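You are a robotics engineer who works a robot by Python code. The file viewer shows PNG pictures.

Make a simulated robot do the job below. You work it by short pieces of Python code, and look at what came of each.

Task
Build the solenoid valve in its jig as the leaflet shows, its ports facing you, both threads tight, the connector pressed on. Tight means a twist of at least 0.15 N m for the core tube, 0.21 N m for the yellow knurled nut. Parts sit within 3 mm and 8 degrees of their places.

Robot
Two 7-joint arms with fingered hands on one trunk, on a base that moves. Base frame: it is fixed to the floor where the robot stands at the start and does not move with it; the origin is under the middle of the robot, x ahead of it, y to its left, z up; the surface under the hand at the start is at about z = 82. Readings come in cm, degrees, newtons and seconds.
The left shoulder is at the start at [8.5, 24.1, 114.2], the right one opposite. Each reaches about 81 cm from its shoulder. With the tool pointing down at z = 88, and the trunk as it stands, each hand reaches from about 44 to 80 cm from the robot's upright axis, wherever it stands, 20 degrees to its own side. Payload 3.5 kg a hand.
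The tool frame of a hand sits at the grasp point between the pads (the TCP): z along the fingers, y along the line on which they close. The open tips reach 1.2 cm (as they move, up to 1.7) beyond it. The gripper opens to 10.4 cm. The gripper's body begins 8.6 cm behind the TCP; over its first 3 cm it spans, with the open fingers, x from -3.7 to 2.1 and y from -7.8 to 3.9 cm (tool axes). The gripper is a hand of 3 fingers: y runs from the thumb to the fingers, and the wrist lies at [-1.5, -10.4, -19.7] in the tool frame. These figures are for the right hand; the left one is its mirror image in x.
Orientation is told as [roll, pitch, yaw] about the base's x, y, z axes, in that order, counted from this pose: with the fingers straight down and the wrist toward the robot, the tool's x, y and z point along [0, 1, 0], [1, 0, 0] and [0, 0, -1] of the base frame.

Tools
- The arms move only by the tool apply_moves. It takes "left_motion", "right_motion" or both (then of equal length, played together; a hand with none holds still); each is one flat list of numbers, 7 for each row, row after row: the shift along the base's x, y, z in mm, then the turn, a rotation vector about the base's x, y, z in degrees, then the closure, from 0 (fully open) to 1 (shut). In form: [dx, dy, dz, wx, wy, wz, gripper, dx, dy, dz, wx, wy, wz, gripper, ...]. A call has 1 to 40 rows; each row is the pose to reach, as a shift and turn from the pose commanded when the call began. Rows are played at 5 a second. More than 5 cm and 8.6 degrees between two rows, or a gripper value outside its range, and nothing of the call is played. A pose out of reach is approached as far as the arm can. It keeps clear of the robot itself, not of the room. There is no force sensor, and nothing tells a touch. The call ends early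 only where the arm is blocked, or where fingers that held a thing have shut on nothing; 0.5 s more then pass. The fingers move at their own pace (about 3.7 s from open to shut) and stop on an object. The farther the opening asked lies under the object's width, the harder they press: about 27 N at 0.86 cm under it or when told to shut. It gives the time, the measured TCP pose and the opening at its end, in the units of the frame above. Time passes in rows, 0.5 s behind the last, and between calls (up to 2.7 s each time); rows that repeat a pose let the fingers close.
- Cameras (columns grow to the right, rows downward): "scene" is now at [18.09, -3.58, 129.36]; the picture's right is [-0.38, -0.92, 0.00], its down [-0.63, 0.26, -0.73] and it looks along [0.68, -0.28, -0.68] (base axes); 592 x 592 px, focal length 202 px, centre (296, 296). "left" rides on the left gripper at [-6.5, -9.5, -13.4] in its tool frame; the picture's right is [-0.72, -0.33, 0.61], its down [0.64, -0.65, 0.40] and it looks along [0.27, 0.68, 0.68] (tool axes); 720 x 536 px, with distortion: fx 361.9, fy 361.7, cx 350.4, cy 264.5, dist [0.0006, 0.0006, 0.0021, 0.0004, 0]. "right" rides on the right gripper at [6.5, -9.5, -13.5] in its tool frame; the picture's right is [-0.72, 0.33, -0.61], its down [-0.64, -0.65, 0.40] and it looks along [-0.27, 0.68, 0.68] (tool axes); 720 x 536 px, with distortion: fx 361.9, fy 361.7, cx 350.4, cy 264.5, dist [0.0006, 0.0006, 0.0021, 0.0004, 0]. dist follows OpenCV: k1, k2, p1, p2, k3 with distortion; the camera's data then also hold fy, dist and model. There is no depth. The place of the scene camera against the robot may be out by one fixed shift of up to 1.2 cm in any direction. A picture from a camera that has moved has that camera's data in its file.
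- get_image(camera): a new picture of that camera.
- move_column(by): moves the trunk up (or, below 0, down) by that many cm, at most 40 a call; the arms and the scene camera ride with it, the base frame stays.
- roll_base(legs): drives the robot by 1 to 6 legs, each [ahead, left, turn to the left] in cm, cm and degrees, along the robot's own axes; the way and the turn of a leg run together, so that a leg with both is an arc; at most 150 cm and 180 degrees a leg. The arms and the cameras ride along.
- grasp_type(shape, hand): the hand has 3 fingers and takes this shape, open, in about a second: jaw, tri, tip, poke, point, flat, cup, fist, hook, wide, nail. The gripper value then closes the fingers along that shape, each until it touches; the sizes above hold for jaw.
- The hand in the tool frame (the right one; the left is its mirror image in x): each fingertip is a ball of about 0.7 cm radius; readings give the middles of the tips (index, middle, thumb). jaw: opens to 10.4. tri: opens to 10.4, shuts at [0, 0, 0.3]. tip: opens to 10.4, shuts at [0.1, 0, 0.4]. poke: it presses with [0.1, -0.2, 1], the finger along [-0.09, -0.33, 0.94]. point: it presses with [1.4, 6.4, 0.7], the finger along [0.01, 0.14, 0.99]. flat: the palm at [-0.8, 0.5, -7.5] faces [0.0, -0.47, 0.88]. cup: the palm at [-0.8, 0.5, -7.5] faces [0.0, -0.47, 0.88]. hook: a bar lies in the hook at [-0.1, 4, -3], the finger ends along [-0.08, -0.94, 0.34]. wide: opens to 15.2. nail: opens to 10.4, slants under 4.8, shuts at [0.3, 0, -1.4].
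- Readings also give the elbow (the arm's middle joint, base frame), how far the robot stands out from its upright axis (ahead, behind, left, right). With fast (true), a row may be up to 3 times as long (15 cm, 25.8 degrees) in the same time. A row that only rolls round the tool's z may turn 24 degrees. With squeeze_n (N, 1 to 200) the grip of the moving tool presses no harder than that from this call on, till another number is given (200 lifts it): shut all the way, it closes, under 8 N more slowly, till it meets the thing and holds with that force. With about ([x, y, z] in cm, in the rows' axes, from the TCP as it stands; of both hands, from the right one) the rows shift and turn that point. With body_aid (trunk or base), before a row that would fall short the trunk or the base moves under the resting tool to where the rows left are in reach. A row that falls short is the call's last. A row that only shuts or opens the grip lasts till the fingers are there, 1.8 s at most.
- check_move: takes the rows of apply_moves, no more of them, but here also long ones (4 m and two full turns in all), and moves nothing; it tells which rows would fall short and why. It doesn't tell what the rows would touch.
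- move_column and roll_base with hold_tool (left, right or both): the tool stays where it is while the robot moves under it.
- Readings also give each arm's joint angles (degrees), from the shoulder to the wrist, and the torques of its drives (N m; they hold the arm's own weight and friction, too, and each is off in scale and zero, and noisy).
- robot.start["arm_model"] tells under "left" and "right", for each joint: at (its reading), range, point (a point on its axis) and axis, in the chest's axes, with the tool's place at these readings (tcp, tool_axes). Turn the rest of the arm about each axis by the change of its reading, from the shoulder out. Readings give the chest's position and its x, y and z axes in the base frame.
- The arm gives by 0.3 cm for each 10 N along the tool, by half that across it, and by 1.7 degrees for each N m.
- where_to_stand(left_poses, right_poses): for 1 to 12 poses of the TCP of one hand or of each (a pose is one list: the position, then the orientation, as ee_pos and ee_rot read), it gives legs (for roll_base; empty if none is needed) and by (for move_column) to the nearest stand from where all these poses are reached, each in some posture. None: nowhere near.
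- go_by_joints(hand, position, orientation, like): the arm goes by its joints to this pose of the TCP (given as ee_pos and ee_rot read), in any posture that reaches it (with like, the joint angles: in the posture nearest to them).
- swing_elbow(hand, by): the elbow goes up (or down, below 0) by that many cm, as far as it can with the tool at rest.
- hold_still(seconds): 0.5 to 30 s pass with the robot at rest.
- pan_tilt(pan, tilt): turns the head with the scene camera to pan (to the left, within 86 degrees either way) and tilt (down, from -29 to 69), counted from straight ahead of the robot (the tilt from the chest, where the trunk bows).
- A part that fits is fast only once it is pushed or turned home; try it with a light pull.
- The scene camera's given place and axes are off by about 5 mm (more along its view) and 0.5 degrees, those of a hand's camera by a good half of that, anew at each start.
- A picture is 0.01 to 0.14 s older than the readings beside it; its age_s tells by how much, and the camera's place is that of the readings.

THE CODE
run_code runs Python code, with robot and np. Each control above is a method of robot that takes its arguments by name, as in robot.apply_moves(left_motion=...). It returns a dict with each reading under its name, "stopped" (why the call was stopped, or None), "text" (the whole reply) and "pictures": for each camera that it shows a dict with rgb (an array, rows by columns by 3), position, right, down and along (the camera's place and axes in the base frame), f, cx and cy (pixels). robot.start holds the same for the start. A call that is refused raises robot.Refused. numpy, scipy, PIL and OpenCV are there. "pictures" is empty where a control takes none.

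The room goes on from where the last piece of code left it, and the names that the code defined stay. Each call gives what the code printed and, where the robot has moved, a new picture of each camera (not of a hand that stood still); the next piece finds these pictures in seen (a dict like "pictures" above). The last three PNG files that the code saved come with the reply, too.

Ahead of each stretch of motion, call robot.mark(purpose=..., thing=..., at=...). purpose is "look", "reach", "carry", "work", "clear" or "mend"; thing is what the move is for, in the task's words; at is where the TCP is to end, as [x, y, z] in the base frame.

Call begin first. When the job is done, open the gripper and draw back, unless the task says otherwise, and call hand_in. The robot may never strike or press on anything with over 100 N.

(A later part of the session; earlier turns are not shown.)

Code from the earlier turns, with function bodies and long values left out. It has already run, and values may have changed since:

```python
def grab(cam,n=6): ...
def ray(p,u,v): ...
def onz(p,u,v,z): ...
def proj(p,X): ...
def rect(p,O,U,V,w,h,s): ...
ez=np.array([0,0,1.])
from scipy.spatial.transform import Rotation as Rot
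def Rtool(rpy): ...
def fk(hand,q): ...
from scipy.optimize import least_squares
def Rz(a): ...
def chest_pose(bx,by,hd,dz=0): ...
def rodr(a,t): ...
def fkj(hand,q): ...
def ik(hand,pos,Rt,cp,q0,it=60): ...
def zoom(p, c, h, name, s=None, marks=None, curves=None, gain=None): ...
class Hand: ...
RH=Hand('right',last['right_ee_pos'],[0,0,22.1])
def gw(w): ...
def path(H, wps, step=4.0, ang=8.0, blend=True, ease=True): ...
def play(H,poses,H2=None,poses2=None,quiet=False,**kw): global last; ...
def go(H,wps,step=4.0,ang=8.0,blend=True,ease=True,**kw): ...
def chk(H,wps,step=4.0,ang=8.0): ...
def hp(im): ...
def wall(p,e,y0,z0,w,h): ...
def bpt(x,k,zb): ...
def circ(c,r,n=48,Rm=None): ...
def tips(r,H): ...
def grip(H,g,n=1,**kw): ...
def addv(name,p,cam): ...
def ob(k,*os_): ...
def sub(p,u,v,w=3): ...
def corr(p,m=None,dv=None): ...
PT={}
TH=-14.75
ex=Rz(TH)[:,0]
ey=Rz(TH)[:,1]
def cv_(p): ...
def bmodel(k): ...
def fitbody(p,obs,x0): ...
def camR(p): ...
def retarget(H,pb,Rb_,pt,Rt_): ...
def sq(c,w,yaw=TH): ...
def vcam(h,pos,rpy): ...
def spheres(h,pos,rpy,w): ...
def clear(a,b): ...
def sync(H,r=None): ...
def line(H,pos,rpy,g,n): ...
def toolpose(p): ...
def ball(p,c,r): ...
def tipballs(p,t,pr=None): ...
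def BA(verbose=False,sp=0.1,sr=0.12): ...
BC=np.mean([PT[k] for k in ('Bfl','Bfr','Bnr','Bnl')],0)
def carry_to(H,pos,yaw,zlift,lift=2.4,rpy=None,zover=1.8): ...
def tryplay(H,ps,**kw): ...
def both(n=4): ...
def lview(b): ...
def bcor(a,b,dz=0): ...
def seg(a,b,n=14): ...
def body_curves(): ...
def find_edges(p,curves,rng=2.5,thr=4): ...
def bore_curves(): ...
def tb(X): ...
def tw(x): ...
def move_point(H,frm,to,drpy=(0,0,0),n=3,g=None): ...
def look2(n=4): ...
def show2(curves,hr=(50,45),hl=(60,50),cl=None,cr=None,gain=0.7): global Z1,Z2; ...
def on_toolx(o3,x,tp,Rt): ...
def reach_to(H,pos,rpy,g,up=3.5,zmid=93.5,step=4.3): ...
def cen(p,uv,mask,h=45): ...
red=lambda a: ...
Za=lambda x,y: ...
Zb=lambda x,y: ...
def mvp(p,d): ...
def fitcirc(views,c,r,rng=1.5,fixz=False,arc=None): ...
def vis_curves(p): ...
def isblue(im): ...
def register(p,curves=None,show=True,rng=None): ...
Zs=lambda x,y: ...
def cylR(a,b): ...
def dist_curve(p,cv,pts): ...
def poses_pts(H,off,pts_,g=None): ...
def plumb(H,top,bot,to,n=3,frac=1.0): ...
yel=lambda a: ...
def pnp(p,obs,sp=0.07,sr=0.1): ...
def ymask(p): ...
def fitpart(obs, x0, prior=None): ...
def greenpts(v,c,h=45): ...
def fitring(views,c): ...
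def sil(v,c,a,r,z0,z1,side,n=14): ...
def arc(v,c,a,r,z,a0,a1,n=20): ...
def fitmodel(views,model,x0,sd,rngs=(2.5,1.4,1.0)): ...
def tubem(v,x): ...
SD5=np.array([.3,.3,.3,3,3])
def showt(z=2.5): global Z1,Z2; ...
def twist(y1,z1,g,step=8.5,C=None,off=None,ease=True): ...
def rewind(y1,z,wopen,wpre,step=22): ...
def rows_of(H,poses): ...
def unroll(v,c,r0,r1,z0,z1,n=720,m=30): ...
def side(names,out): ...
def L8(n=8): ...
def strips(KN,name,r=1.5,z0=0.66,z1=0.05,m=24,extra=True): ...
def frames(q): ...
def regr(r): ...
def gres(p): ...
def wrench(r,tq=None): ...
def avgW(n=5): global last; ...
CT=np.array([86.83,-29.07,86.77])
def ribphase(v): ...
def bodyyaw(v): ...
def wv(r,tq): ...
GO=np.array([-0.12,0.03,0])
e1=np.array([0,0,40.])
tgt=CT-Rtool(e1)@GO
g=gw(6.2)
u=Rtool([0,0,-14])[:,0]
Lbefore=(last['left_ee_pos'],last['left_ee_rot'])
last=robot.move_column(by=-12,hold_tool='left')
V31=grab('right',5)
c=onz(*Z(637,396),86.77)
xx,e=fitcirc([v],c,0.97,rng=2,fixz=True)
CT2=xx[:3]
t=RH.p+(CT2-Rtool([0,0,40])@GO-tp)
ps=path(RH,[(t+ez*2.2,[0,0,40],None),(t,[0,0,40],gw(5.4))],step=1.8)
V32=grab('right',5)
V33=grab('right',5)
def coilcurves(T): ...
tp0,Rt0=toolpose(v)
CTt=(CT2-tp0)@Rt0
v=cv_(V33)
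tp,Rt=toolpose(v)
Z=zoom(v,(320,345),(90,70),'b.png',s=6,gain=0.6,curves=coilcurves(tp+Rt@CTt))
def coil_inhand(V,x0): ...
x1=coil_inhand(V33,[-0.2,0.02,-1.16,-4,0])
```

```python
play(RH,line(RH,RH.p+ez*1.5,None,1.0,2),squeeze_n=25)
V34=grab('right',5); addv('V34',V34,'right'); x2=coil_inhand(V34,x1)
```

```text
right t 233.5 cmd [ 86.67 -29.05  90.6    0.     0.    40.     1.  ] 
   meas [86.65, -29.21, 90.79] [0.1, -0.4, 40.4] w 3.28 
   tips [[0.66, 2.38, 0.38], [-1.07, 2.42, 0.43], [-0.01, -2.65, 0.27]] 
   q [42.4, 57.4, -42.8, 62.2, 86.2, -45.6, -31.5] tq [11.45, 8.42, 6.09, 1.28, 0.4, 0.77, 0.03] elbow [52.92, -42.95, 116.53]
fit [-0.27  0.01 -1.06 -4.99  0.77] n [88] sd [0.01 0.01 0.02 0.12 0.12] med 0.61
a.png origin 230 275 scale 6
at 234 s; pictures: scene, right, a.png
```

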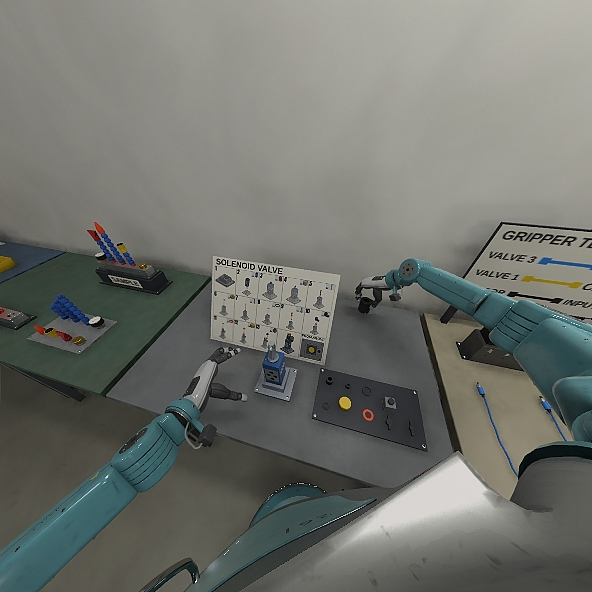

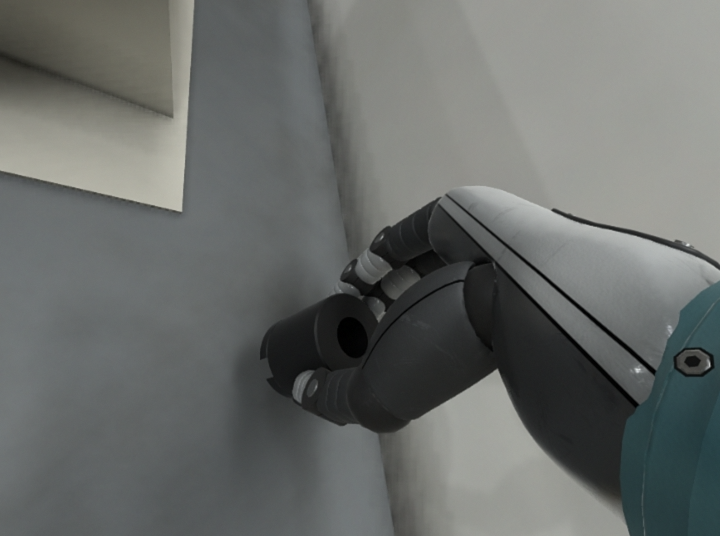

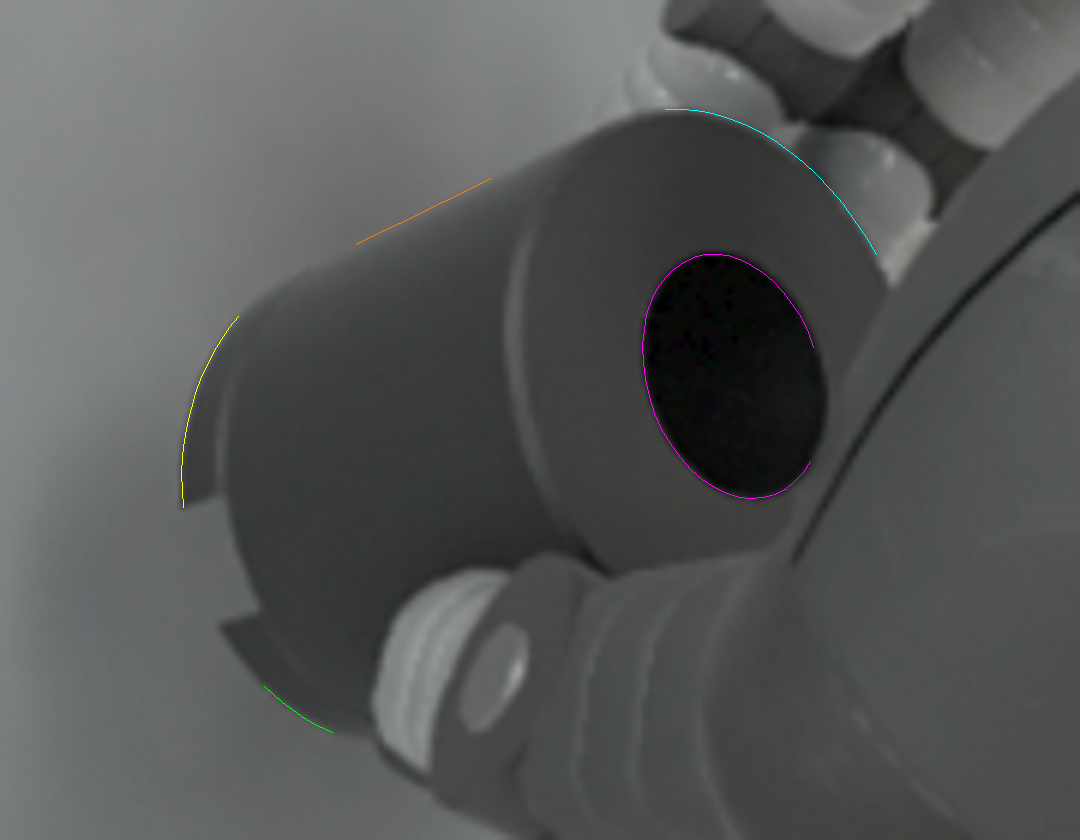

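```python
last=robot.move_column(by=14,hold_tool='left'); print({k:last[k] for k in ['stopped','time','left_ee_pos','left_ee_rot','right_ee_pos','right_ee_rot','right_gripper_width','right_joint angles','chest position']})
sync(RH)
V35=grab('right',5); addv('V35',V35,'right'); x3=coil_inhand(V35,x2+[0,0,0,-1,0])
```

```text
{'stopped': None, 'time': 236.2, 'left_ee_pos': [57.28, 11.71, 94.23], 'left_ee_rot': [-41.9, -19.8, 17.8], 'right_ee_pos': [86.79, -29.05, 104.61], 'right_ee_rot': [0.0, -0.2, 40.3], 'right_gripper_width': 3.29, 'right_joint angles': [37.2, 45.9, -21.4, 54.4, 70.9, -55.9, -37.7], 'chest position': [19.48, -4.38, 143.44]}
sync right [ 86.76 -29.07 104.6 ] [ 0.05 -0.22 40.33]
fit [-0.28  0.02 -1.05 -5.11  0.86] n [88] sd [0.01 0.01 0.02 0.12 0.12] med 0.6
a.png origin 230 275 scale 6
at 236 s; pictures: scene, right, a.png
```

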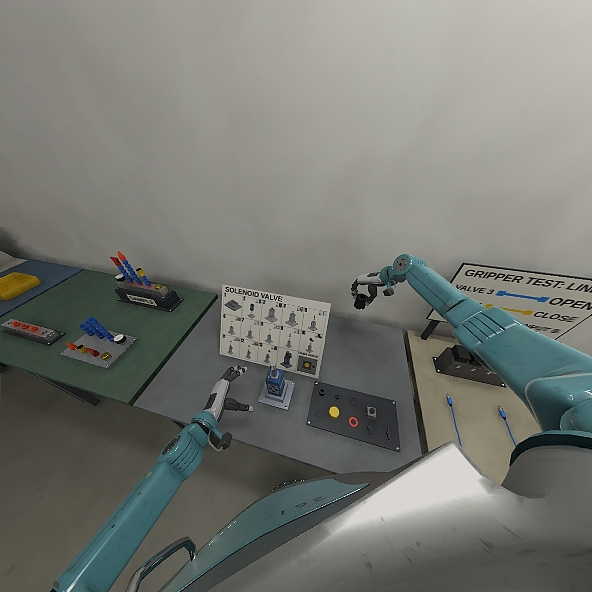

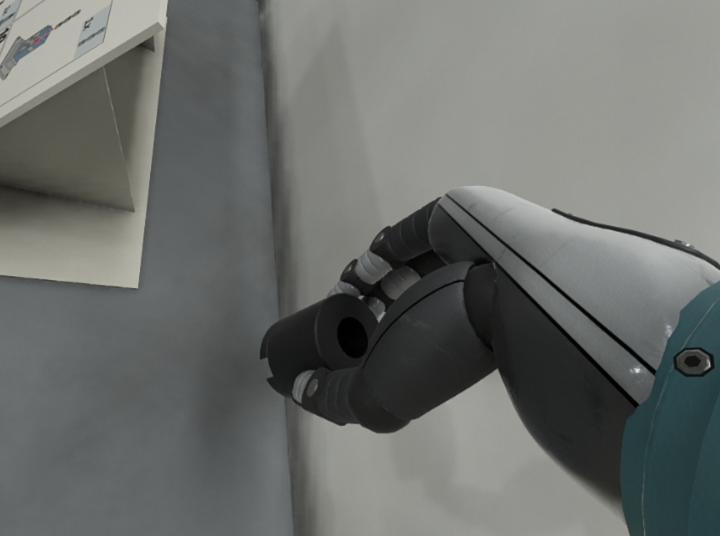

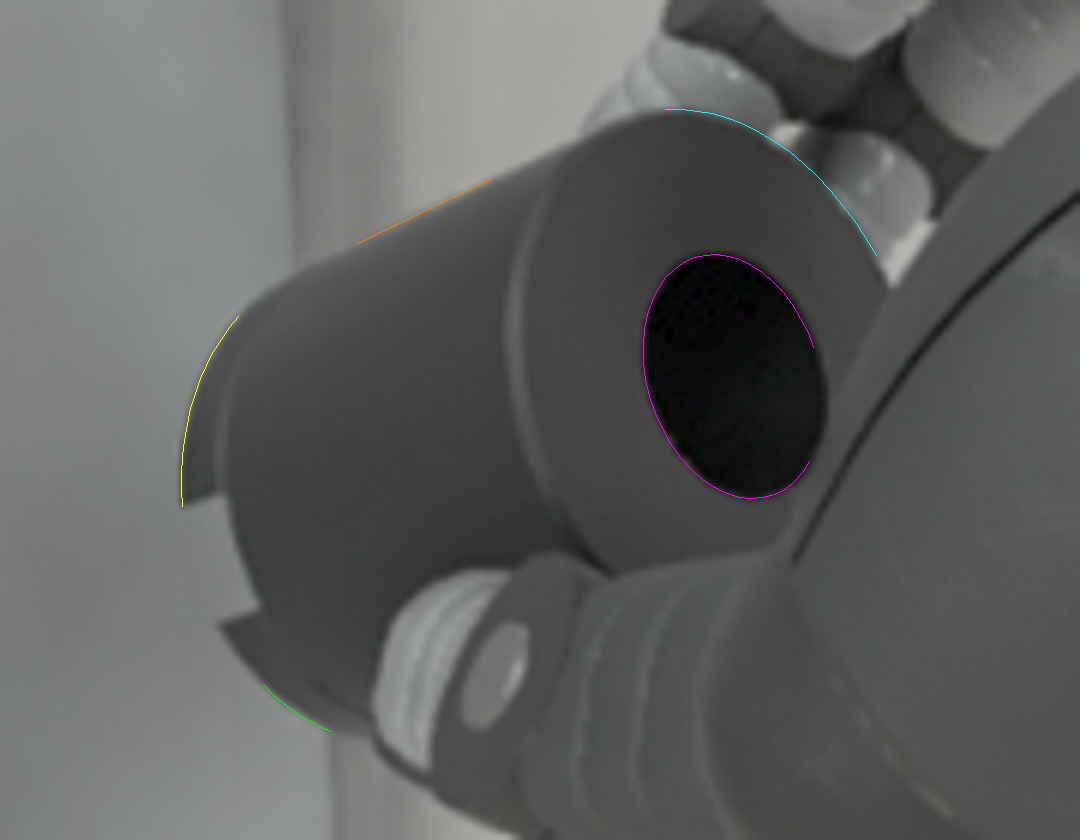

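```python
v=cv_(V35); tp,Rt=toolpose(v); Z=zoom(v,(320,345),(90,70),'/tmp/t.jpg',s=6)
ac=np.array([np.sin(np.radians(x3[3])),np.sin(np.radians(x3[4])),-1]); ac/=np.linalg.norm(ac); cb=x3[:3]-ac*4.6
N=[]
for q in [(183,507),(219,627)]:
    o,d=ray(*Z(*q)); o=(o-tp)@Rt; d=d@Rt; X=o+d*((cb-o)@ac)/(d@ac)-cb; N.append(X); print(X.round(2),np.linalg.norm(X).round(2))
nt=N[0]/np.linalg.norm(N[0])+N[1]/np.linalg.norm(N[1]); nt/=np.linalg.norm(nt)
ac=np.array([np.sin(np.radians(-4.9)),np.sin(np.radians(0.3)),-1]); ac/=np.linalg.norm(ac)
dp=np.array(PT['Bpin'])-BC; print('pin dir',np.degrees(np.arctan2(dp[1],dp[0])))
Rj=Rot.align_vectors([[0,0,1],Rz(120.25)@[1,0,0]],[ac,nt],weights=[1000,1])[0].as_matrix()
e1=Rot.from_matrix(Rj@Rtool([0,0,0]).T).as_euler('xyz',degrees=True); print(e1,np.abs(Rtool(e1)-Rj).max())
CH=x3[:3].copy(); tgt=np.array([60.96,3.24,107.6])-Rj@CH; print(tgt)
e0=RH.rpy()
ps=path(RH,[(np.array([76.,-28.5,105.5]),e0+(e1-e0)*.22,None),(np.array([65.,-18,106.8]),e0+(e1-e0)*.55,None),(tgt+np.array([0.3,-1.5,1.0]),e1,None),(tgt,e1,None)],step=4.0)
for q in ps: print(q.round(1))
tryplay(RH,ps)
a,b=both(4); vr=register(cv_(a)); vl=register(cv_(b)); vl=register(vl); LC=dict(vl)
T=tw([0,0,12.13])
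show2(coilcurves(T),hr=(120,90),hl=(100,130),cl=tw([0,0,7]),cr=tw([0,0,7]))
```

```text
/tmp/t.jpg origin 230 275 scale 6
[ 1.69 -1.39 -0.17] 2.2
[ 0.87 -2.02 -0.11] 2.2
pin dir 120.50236717435347
[ -4.88  -0.3  -22.68] 3.3306690738754696e-16
[ 61.02   3.42 106.53]
[ 84.7 -29.  104.8  -0.2  -0.2  37.7   1. ]
[ 80.9 -28.8 105.1  -0.5  -0.2  32.8   1. ]
[ 77.2 -28.3 105.4  -0.9  -0.2  27.9   1. ]
[ 74.1 -26.7 105.7  -1.3  -0.2  22.9   1. ]
[ 71.4 -24.1 106.   -1.7  -0.2  17.7   1. ]
[ 68.6 -21.5 106.4  -2.1  -0.3  12.5   1. ]
[ 66.1 -18.8 106.7  -2.5  -0.3   7.3   1. ]
[ 64.6 -15.5 106.9  -2.9  -0.3   2.1   1. ]
[ 63.8 -11.8 107.   -3.4  -0.3  -3.2   1. ]
[ 63.2  -8.  107.2  -3.8  -0.3  -8.5   1. ]
[ 62.5  -4.3 107.3  -4.2  -0.3 -13.8   1. ]
[ 61.8  -0.6 107.4  -4.6  -0.3 -19.1   1. ]
[ 61.2   2.3 107.2  -4.9  -0.3 -22.4   1. ]
[ 61.    3.4 106.5  -4.9  -0.3 -22.7   1. ]
right t 239.6 cmd [ 61.02   3.42 106.53  -4.88  -0.3  -22.68   1.  ] 
   meas [60.98, 3.54, 106.58] [-5.2, -0.3, -23.0] w 3.28 
   tips [[0.66, 2.38, 0.38], [-1.09, 2.37, 0.36], [-0.01, -2.65, 0.27]] 
   q [24.8, -4.7, -42.8, 94.9, -27.5, -115.2, 72.4] tq [10.12, -4.1, 1.2, 4.47, -0.83, 0.3, -0.02] elbow [41.66, -16.44, 117.04]
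reg right 67 [-0.08 -0.01  0.02 -0.02  0.05  0.02] med px 0.11
reg left 52 [ 0.01  0.11  0.06 -0.01  0.    0.05] med px 0.22
reg left 53 [-0.04  0.02  0.03 -0.03  0.03  0.02] med px 0.32
a.png origin 175 267 scale 4
b.png origin 434 -7 scale 4
at 240 s; pictures: scene, right, a.png, b.png
```

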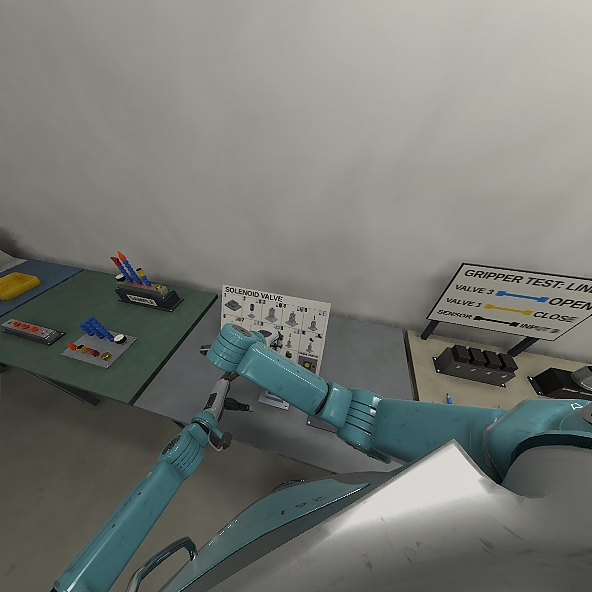

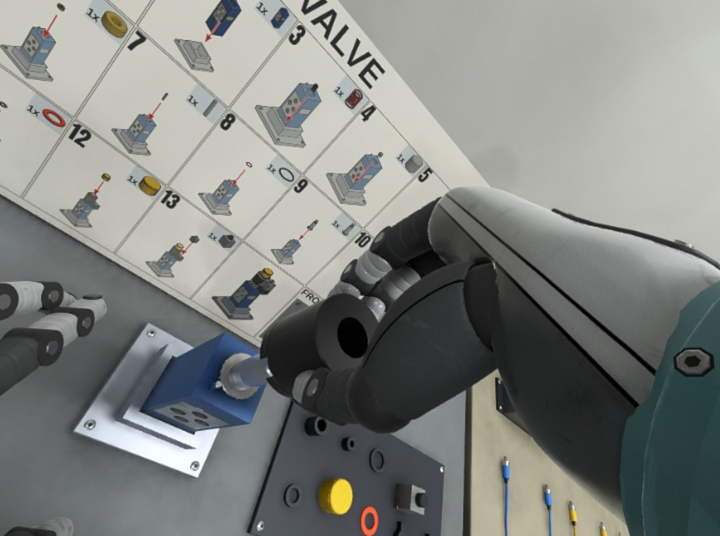

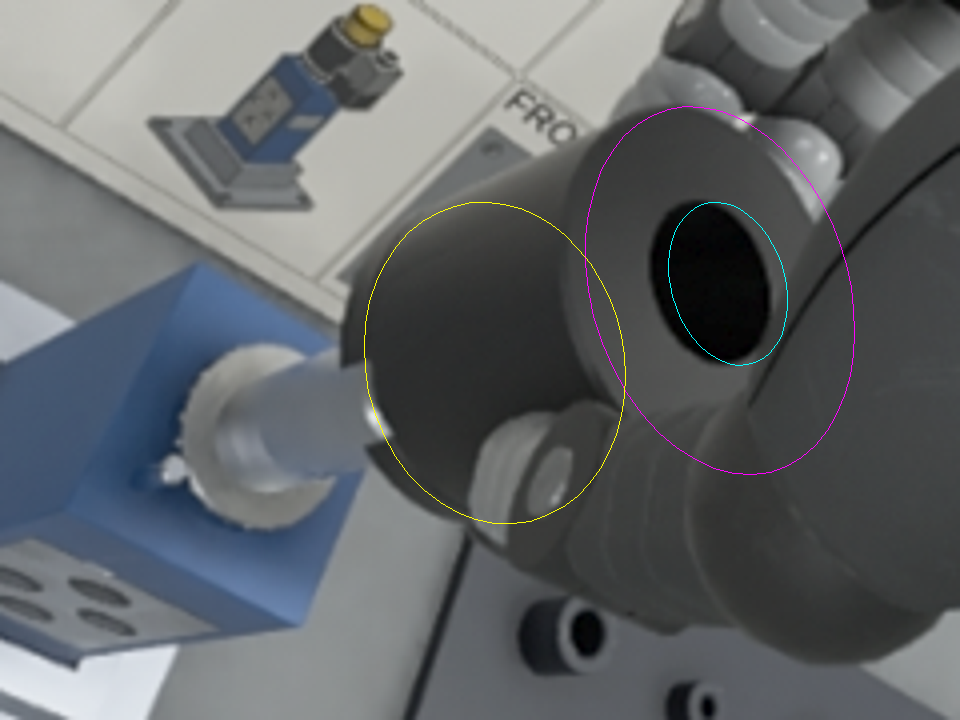

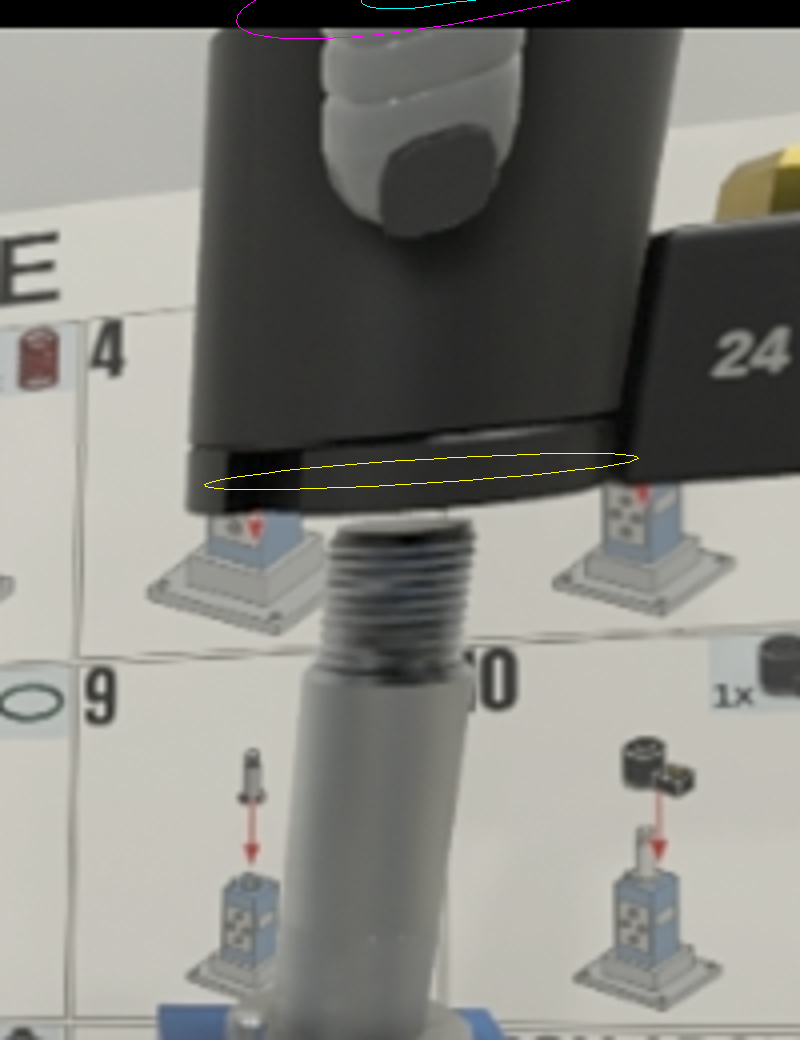

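```python
def coilm(v,x):  # x: bottom centre in bore frame, tilt
    c=tw(x[:3]); a=cylR(*x[3:5])[:,2]; H=4.6
    if v['cam']=='left':
        return [sil(v,c,a,2.2,0.9,3.6,-1),sil(v,c,a,2.2,2.6,3.8,1,8),arc(v,c,a,2.2,0,-15,55),arc(v,c,a,2.2,0,-75,-55,5)]
    return [arc(v,c,a,0.96,H,-180,120,40),arc(v,c,a,2.17,H,-165,-95,16),arc(v,c,a,2.2,0,-60,-16,14),arc(v,c,a,2.2,0,24,52,8),sil(v,c,a,2.2,1,3,-1,10)]
def tubetop(v,x):
    c=tw(x[:3]); a=ez
    return [sil(v,c,a,0.94,-3.5,-2.0,1,8),sil(v,c,a,0.94,-3.5,-2.0,-1,8)]
xt=fitmodel([vr,vl],tubetop,np.array([0,0,7.0]),np.array([.2,.2,.001]))
xc=fitmodel([vr,vl],coilm,np.array([-0.05,0.17,7.25,0,0]),SD5,rngs=(3.5,2,1.2))
Z1=zoom(vr,tw([0,0,7]),(120,90),'a.png',s=4,gain=0.7,curves=coilm(vr,xc)+tubetop(vr,xt))
Z2=zoom(vl,tw([0,0,7]),(100,130),'b.png',s=4,gain=0.7,curves=coilm(vl,xc)+tubetop(vl,xt))
```

```text
fit [-0.   -0.01  7.  ] n [5, 16] sd [0.02 0.01 0.  ] med 0.4
fit [ 0.04  0.21  7.28 -0.45  0.38] n [49, 47] sd [0.01 0.01 0.01 0.2  0.13] med 0.61
a.png origin 175 267 scale 4
b.png origin 434 -7 scale 4
at 240 s; pictures: a.png, b.png
```

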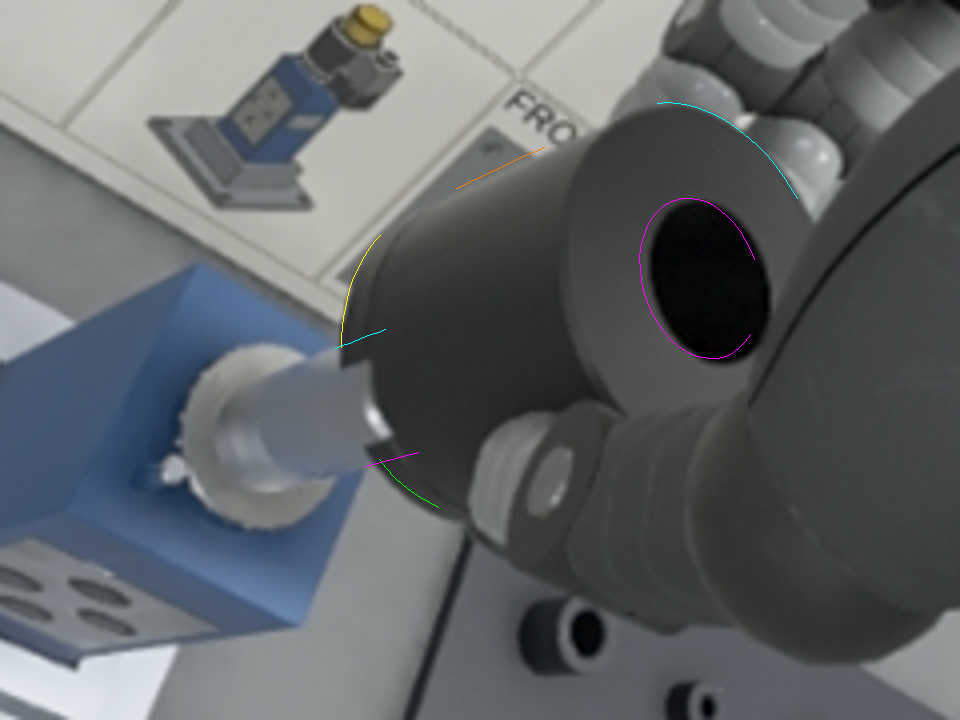

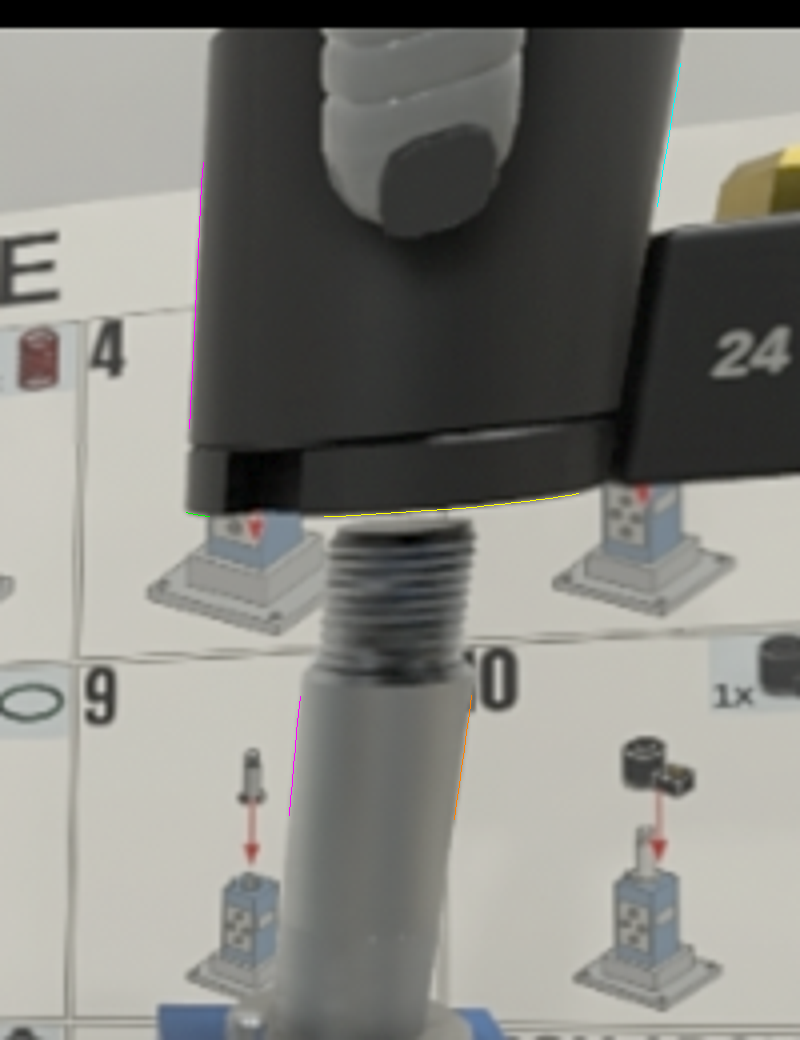

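```python
def coil_guess(vr):
    tp,Rt=toolpose(vr); a=Rt@ac; c=tp+Rt@CH-a*4.6; at=a@Rz(TH); return np.r_[tb(c),np.degrees(at[:2])]
g0=coil_guess(vr); print(g0)
xc=fitmodel([vr,vl],coilm,g0,SD5,rngs=(2.5,2,1.2))
Z1=zoom(vr,tw([0,0,7]),(120,90),'a.png',s=4,gain=0.7,curves=coilm(vr,xc)+tubetop(vr,xt))
Z2=zoom(vl,tw([0,0,7]),(100,130),'b.png',s=4,gain=0.7,curves=coilm(vl,xc)+tubetop(vl,xt))
```

```text
[-0.15  0.25  7.52  0.15  0.23]
fit [-0.18  0.23  7.49  0.87  0.1 ] n [85, 16] sd [0.01 0.01 0.01 0.12 0.16] med 0.62
a.png origin 175 267 scale 4
b.png origin 434 -7 scale 4
at 240 s; pictures: a.png, b.png
```

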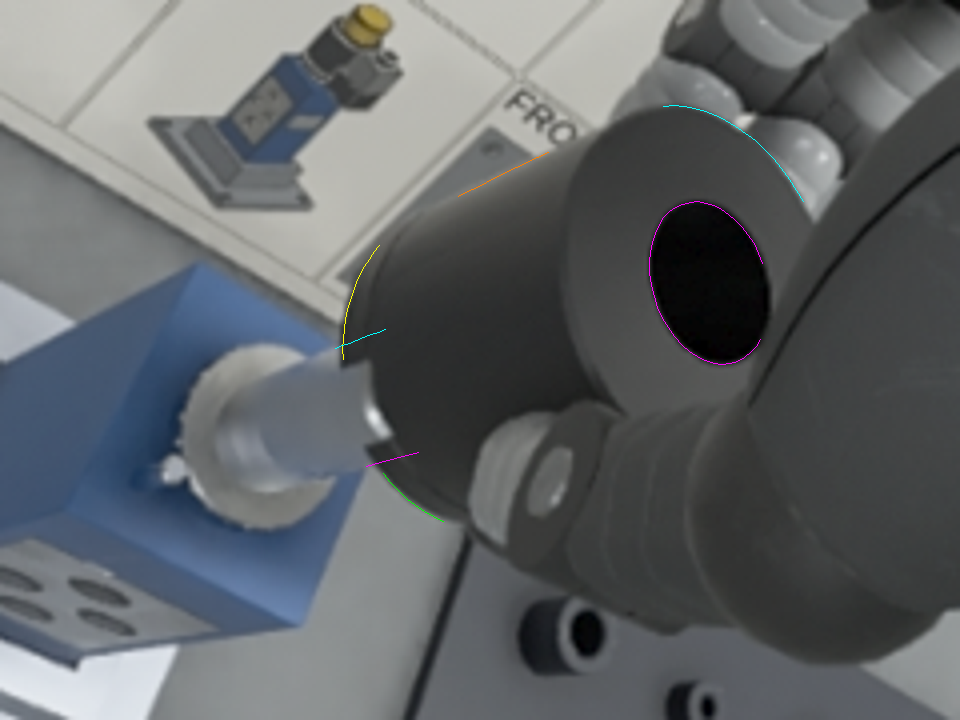

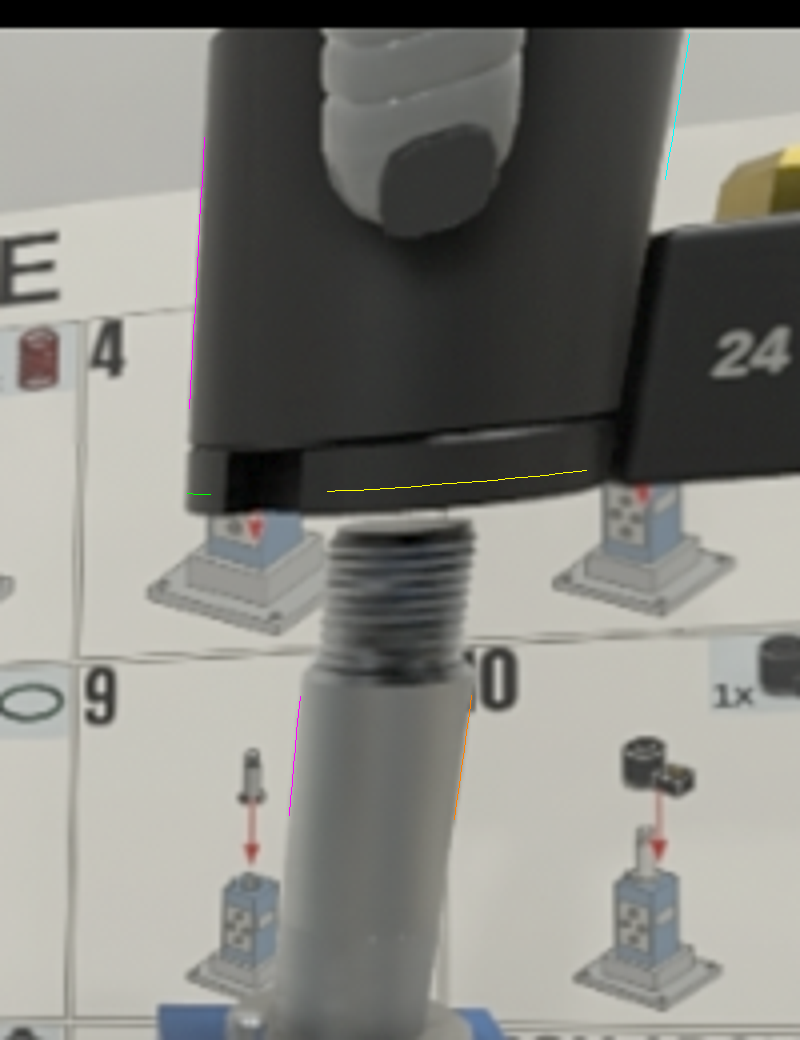

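```python
def coilm(v,x):
    c=tw(x[:3]); a=cylR(*x[3:5])[:,2]; r,H,rh=x[5:8]
    if v['cam']=='left':
        return [sil(v,c,a,r,0.9,3.6,-1),sil(v,c,a,r,2.6,3.8,1,12),arc(v,c,a,r,0,-15,55),arc(v,c,a,r,0,-75,-55,5)]
    return [arc(v,c,a,rh,H,-180,120,40),arc(v,c,a,r-.03,H,-165,-95,16),arc(v,c,a,r,0,-60,-16,14),arc(v,c,a,r,0,24,52,8),sil(v,c,a,r,1,3,-1,10)]
def jointfit(views,model,inits,sd,rg=1.5):
    EE=[find_edges(v,model(v,x_),rg,thr=3) for v,x_ in zip(views,inits)]; x0=np.mean(inits,0)
    def f(y):
        res=[]
        for v,E_ in zip(views,EE):
            cs=[proj(v,c) for c in model(v,y)]; res+=[(cs[e[3]][e[4]]-e[1])@e[2] for e in E_]
        return np.r_[np.array(res)/0.3,(y-x0)/sd]
    s=least_squares(f,x0,loss='soft_l1',f_scale=2); print('joint',s.x.round(3),'rms px',(s.fun.std()*.3).round(2),[len(e) for e in EE]); return s.x
SD8=np.r_[SD5,.1,.2,.1]; DIM=[2.2,4.6,0.96]
xl=np.r_[0.04,0.21,7.28,-0.45,0.38,DIM]; xr=np.r_[xc[:5],DIM]
xc=jointfit([vr,vl],coilm,[xr,xl],SD8)
Z2=zoom(vl,tw([0,0,2.5]),(100,130),'b.png',s=4,gain=0.7,curves=coilm(vl,xc)+tubetop(vl,xt)+vis_curves(vl)+[circ(tw([0,0,7.0]),0.75)])
Z1=zoom(vr,tw([0,0,2]),(90,70),'a.png',s=6,gain=0.7,curves=coilm(vr,xc)+vis_curves(vr)+[circ(tw([0,0,.66]),1.48)])
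```

```text
joint [-0.11  0.24  7.28 -0.31  0.34  2.16  4.85  0.96] rms px 0.3 [85, 51]
b.png origin 424 86 scale 4
a.png origin 161 302 scale 6
at 240 s; pictures: b.png, a.png
```

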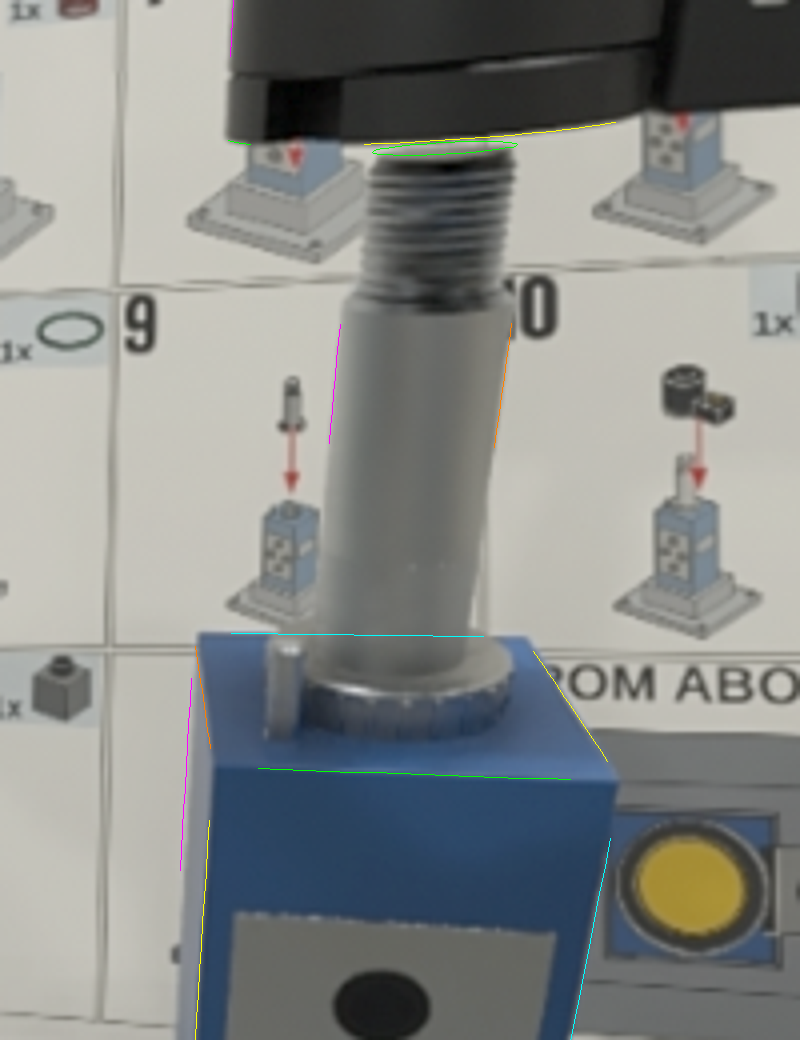

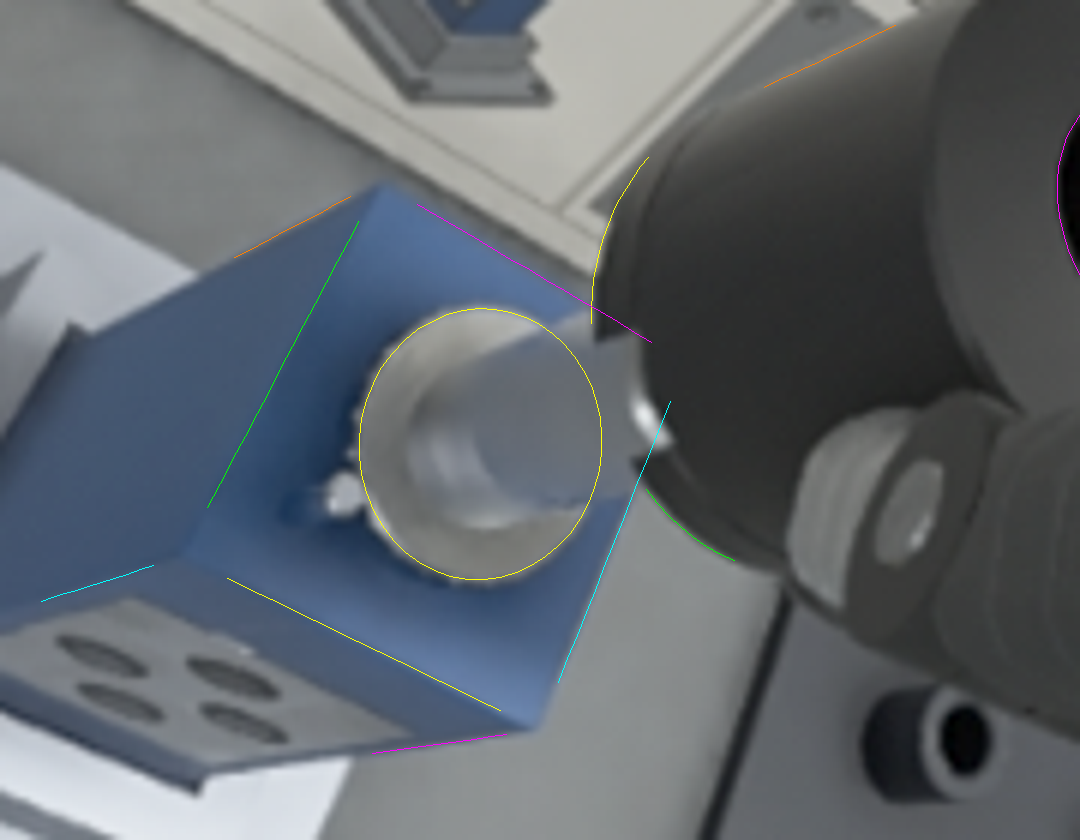

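```python
DIM=list(xc[5:8]); bias=xc[:5]-g0
d=-(ex*xc[0]+ey*xc[1]); p0=RH.p.copy(); e=RH.rpy()
ps=[np.r_[p0+d-ez*dz,e,1] for dz in (0.0,0.15,0.5,0.9,1.35)]
tryplay(RH,ps); print(wrench(last)[0])
vr,vl=look2(); SD8f=np.r_[SD5,.001,.001,.001]
xc=fitmodel([vr,vl],coilm,np.r_[coil_guess(vr)+bias,DIM],SD8f)
def showc(z):
    global Z1,Z2
    Z1=zoom(vr,tw([0,0,z]),(100,80),'a.png',s=5,gain=0.7,curves=coilm(vr,xc))
    Z2=zoom(vl,tw([0,-1,z]),(130,130),'b.png',s=4,gain=0.7,curves=coilm(vl,xc))
showc(5.5)
```

```text
right t 240.9 cmd [ 61.07   3.16 105.18  -4.88  -0.3  -22.68   1.  ] 
   meas [61.11, 3.18, 105.08] [-5.2, -0.1, -22.9] w 3.28 
   tips [[0.66, 2.38, 0.38], [-1.08, 2.52, 0.42], [-0.01, -2.65, 0.27]] 
   q [25.6, -1.6, -45.9, 94.2, -23.2, -114.5, 76.7] tq [10.21, -4.04, 1.58, 4.06, -0.92, 0.23, 0.05] elbow [42.6, -17.76, 116.99]
[-0.23  0.53 -2.45 -0.02  0.01 -0.  ]
reg right 66 [-0.05  0.1  -0.05  0.07  0.04  0.03] med px 0.17
reg left 44 [-0.05  0.02  0.02 -0.01  0.02  0.01] med px 0.19
fit [-0.   -0.21  5.86 -0.13  0.45  2.16  4.85  0.96] n [86, 43] sd [0.01 0.01 0.01 0.1  0.09 0.   0.   0.  ] med 0.56
a.png origin 188 276 scale 5
b.png origin 423 25 scale 4
at 241 s; pictures: scene, right, a.png, b.png
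```

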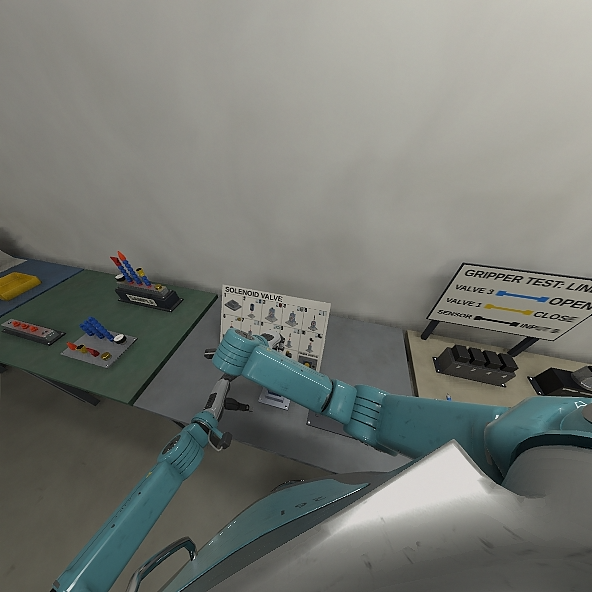

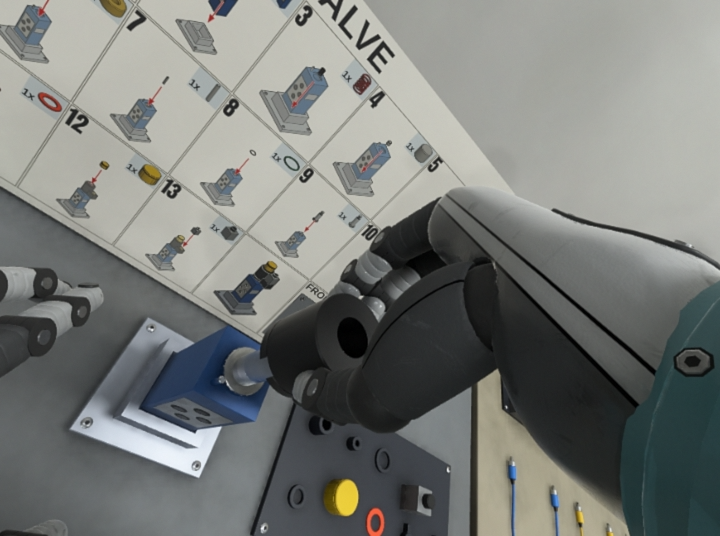

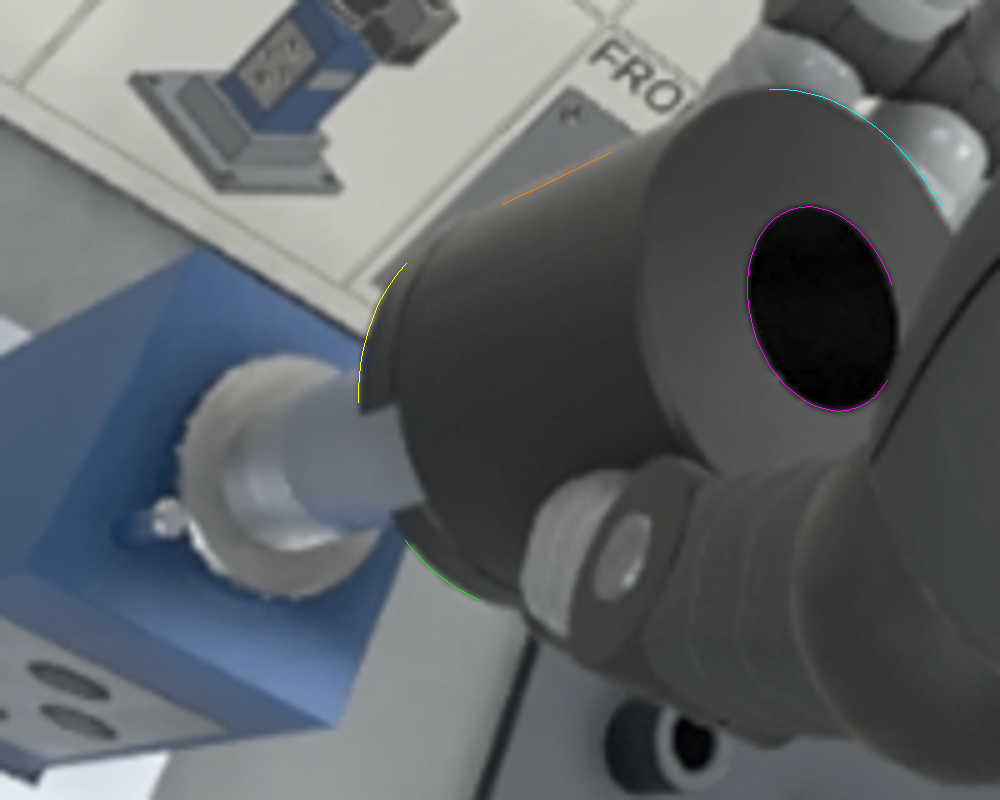

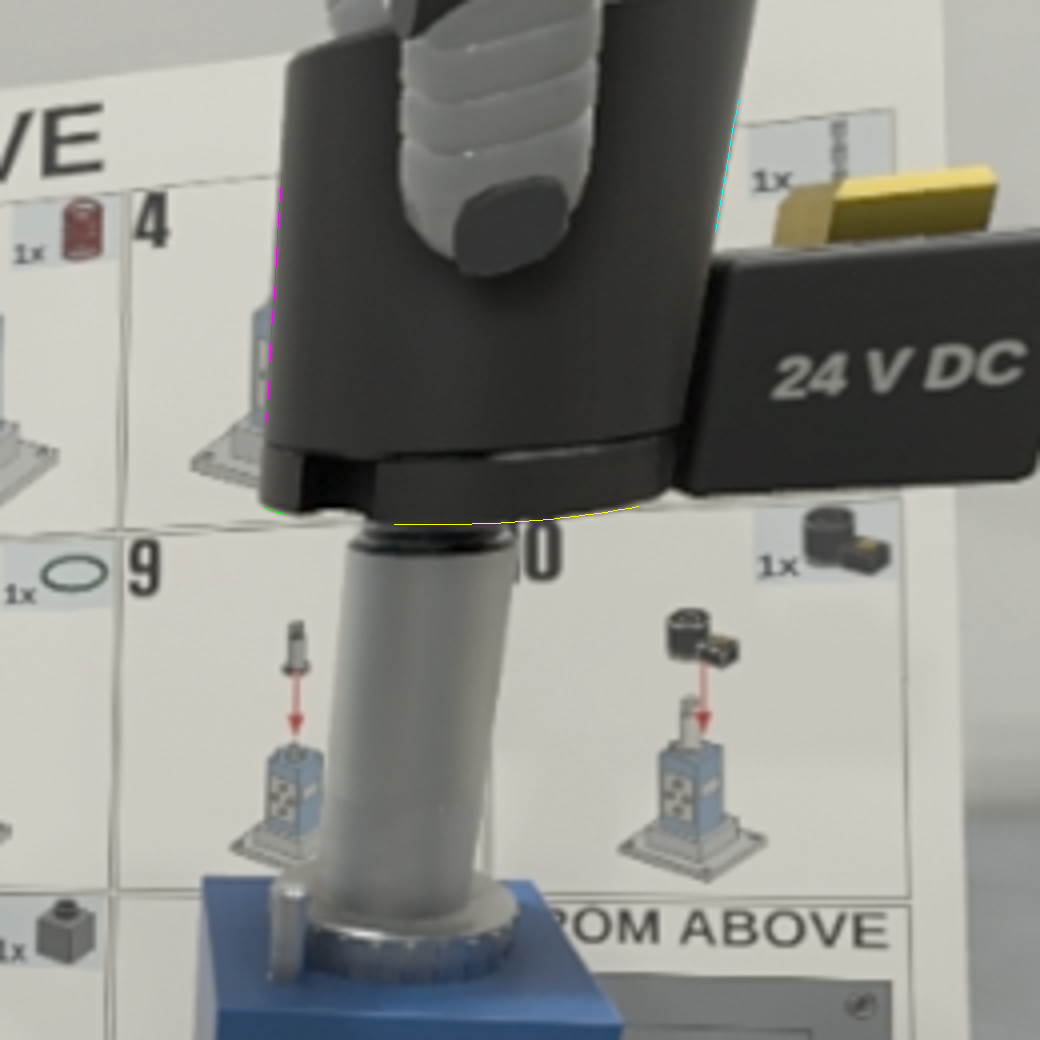

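```python
d=ey*0.18; p0=RH.p.copy()
ps=[np.r_[p0+d-ez*dz,e,1] for dz in (0.1,0.3,0.55,0.85)]
tryplay(RH,ps); print(wrench(last)[0])
vr,vl=look2()
xc=fitmodel([vr,vl],coilm,np.r_[coil_guess(vr)+bias,DIM],SD8f)
showc(5)
```

```text
right t 242.0 cmd [ 61.11   3.33 104.33  -4.88  -0.3  -22.68   1.  ] 
   meas [61.07, 3.3, 104.31] [-5.2, -0.1, -22.9] w 3.2 
   tips [[0.66, 2.38, 0.38], [-1.13, 2.47, 0.46], [0.02, -2.63, 0.3]] 
   q [25.1, -1.8, -45.9, 92.9, -23.3, -113.1, 77.4] tq [10.15, -3.86, 1.36, 4.07, -0.99, 0.2, 0.03] elbow [42.17, -18.14, 116.77]
[-0.42  0.64 -2.41 -0.05  0.01 -0.02]
reg right 63 [-0.05  0.07 -0.01  0.04  0.03  0.02] med px 0.16
reg left 47 [-0.04  0.03  0.04 -0.02  0.02  0.01] med px 0.19
fit [-0.   -0.04  5.07 -0.13  0.74  2.16  4.85  0.96] n [85, 50] sd [0.01 0.01 0.   0.1  0.09 0.   0.   0.  ] med 0.38
a.png origin 193 276 scale 5
b.png origin 422 36 scale 4
at 242 s; pictures: scene, right, a.png, b.png
```

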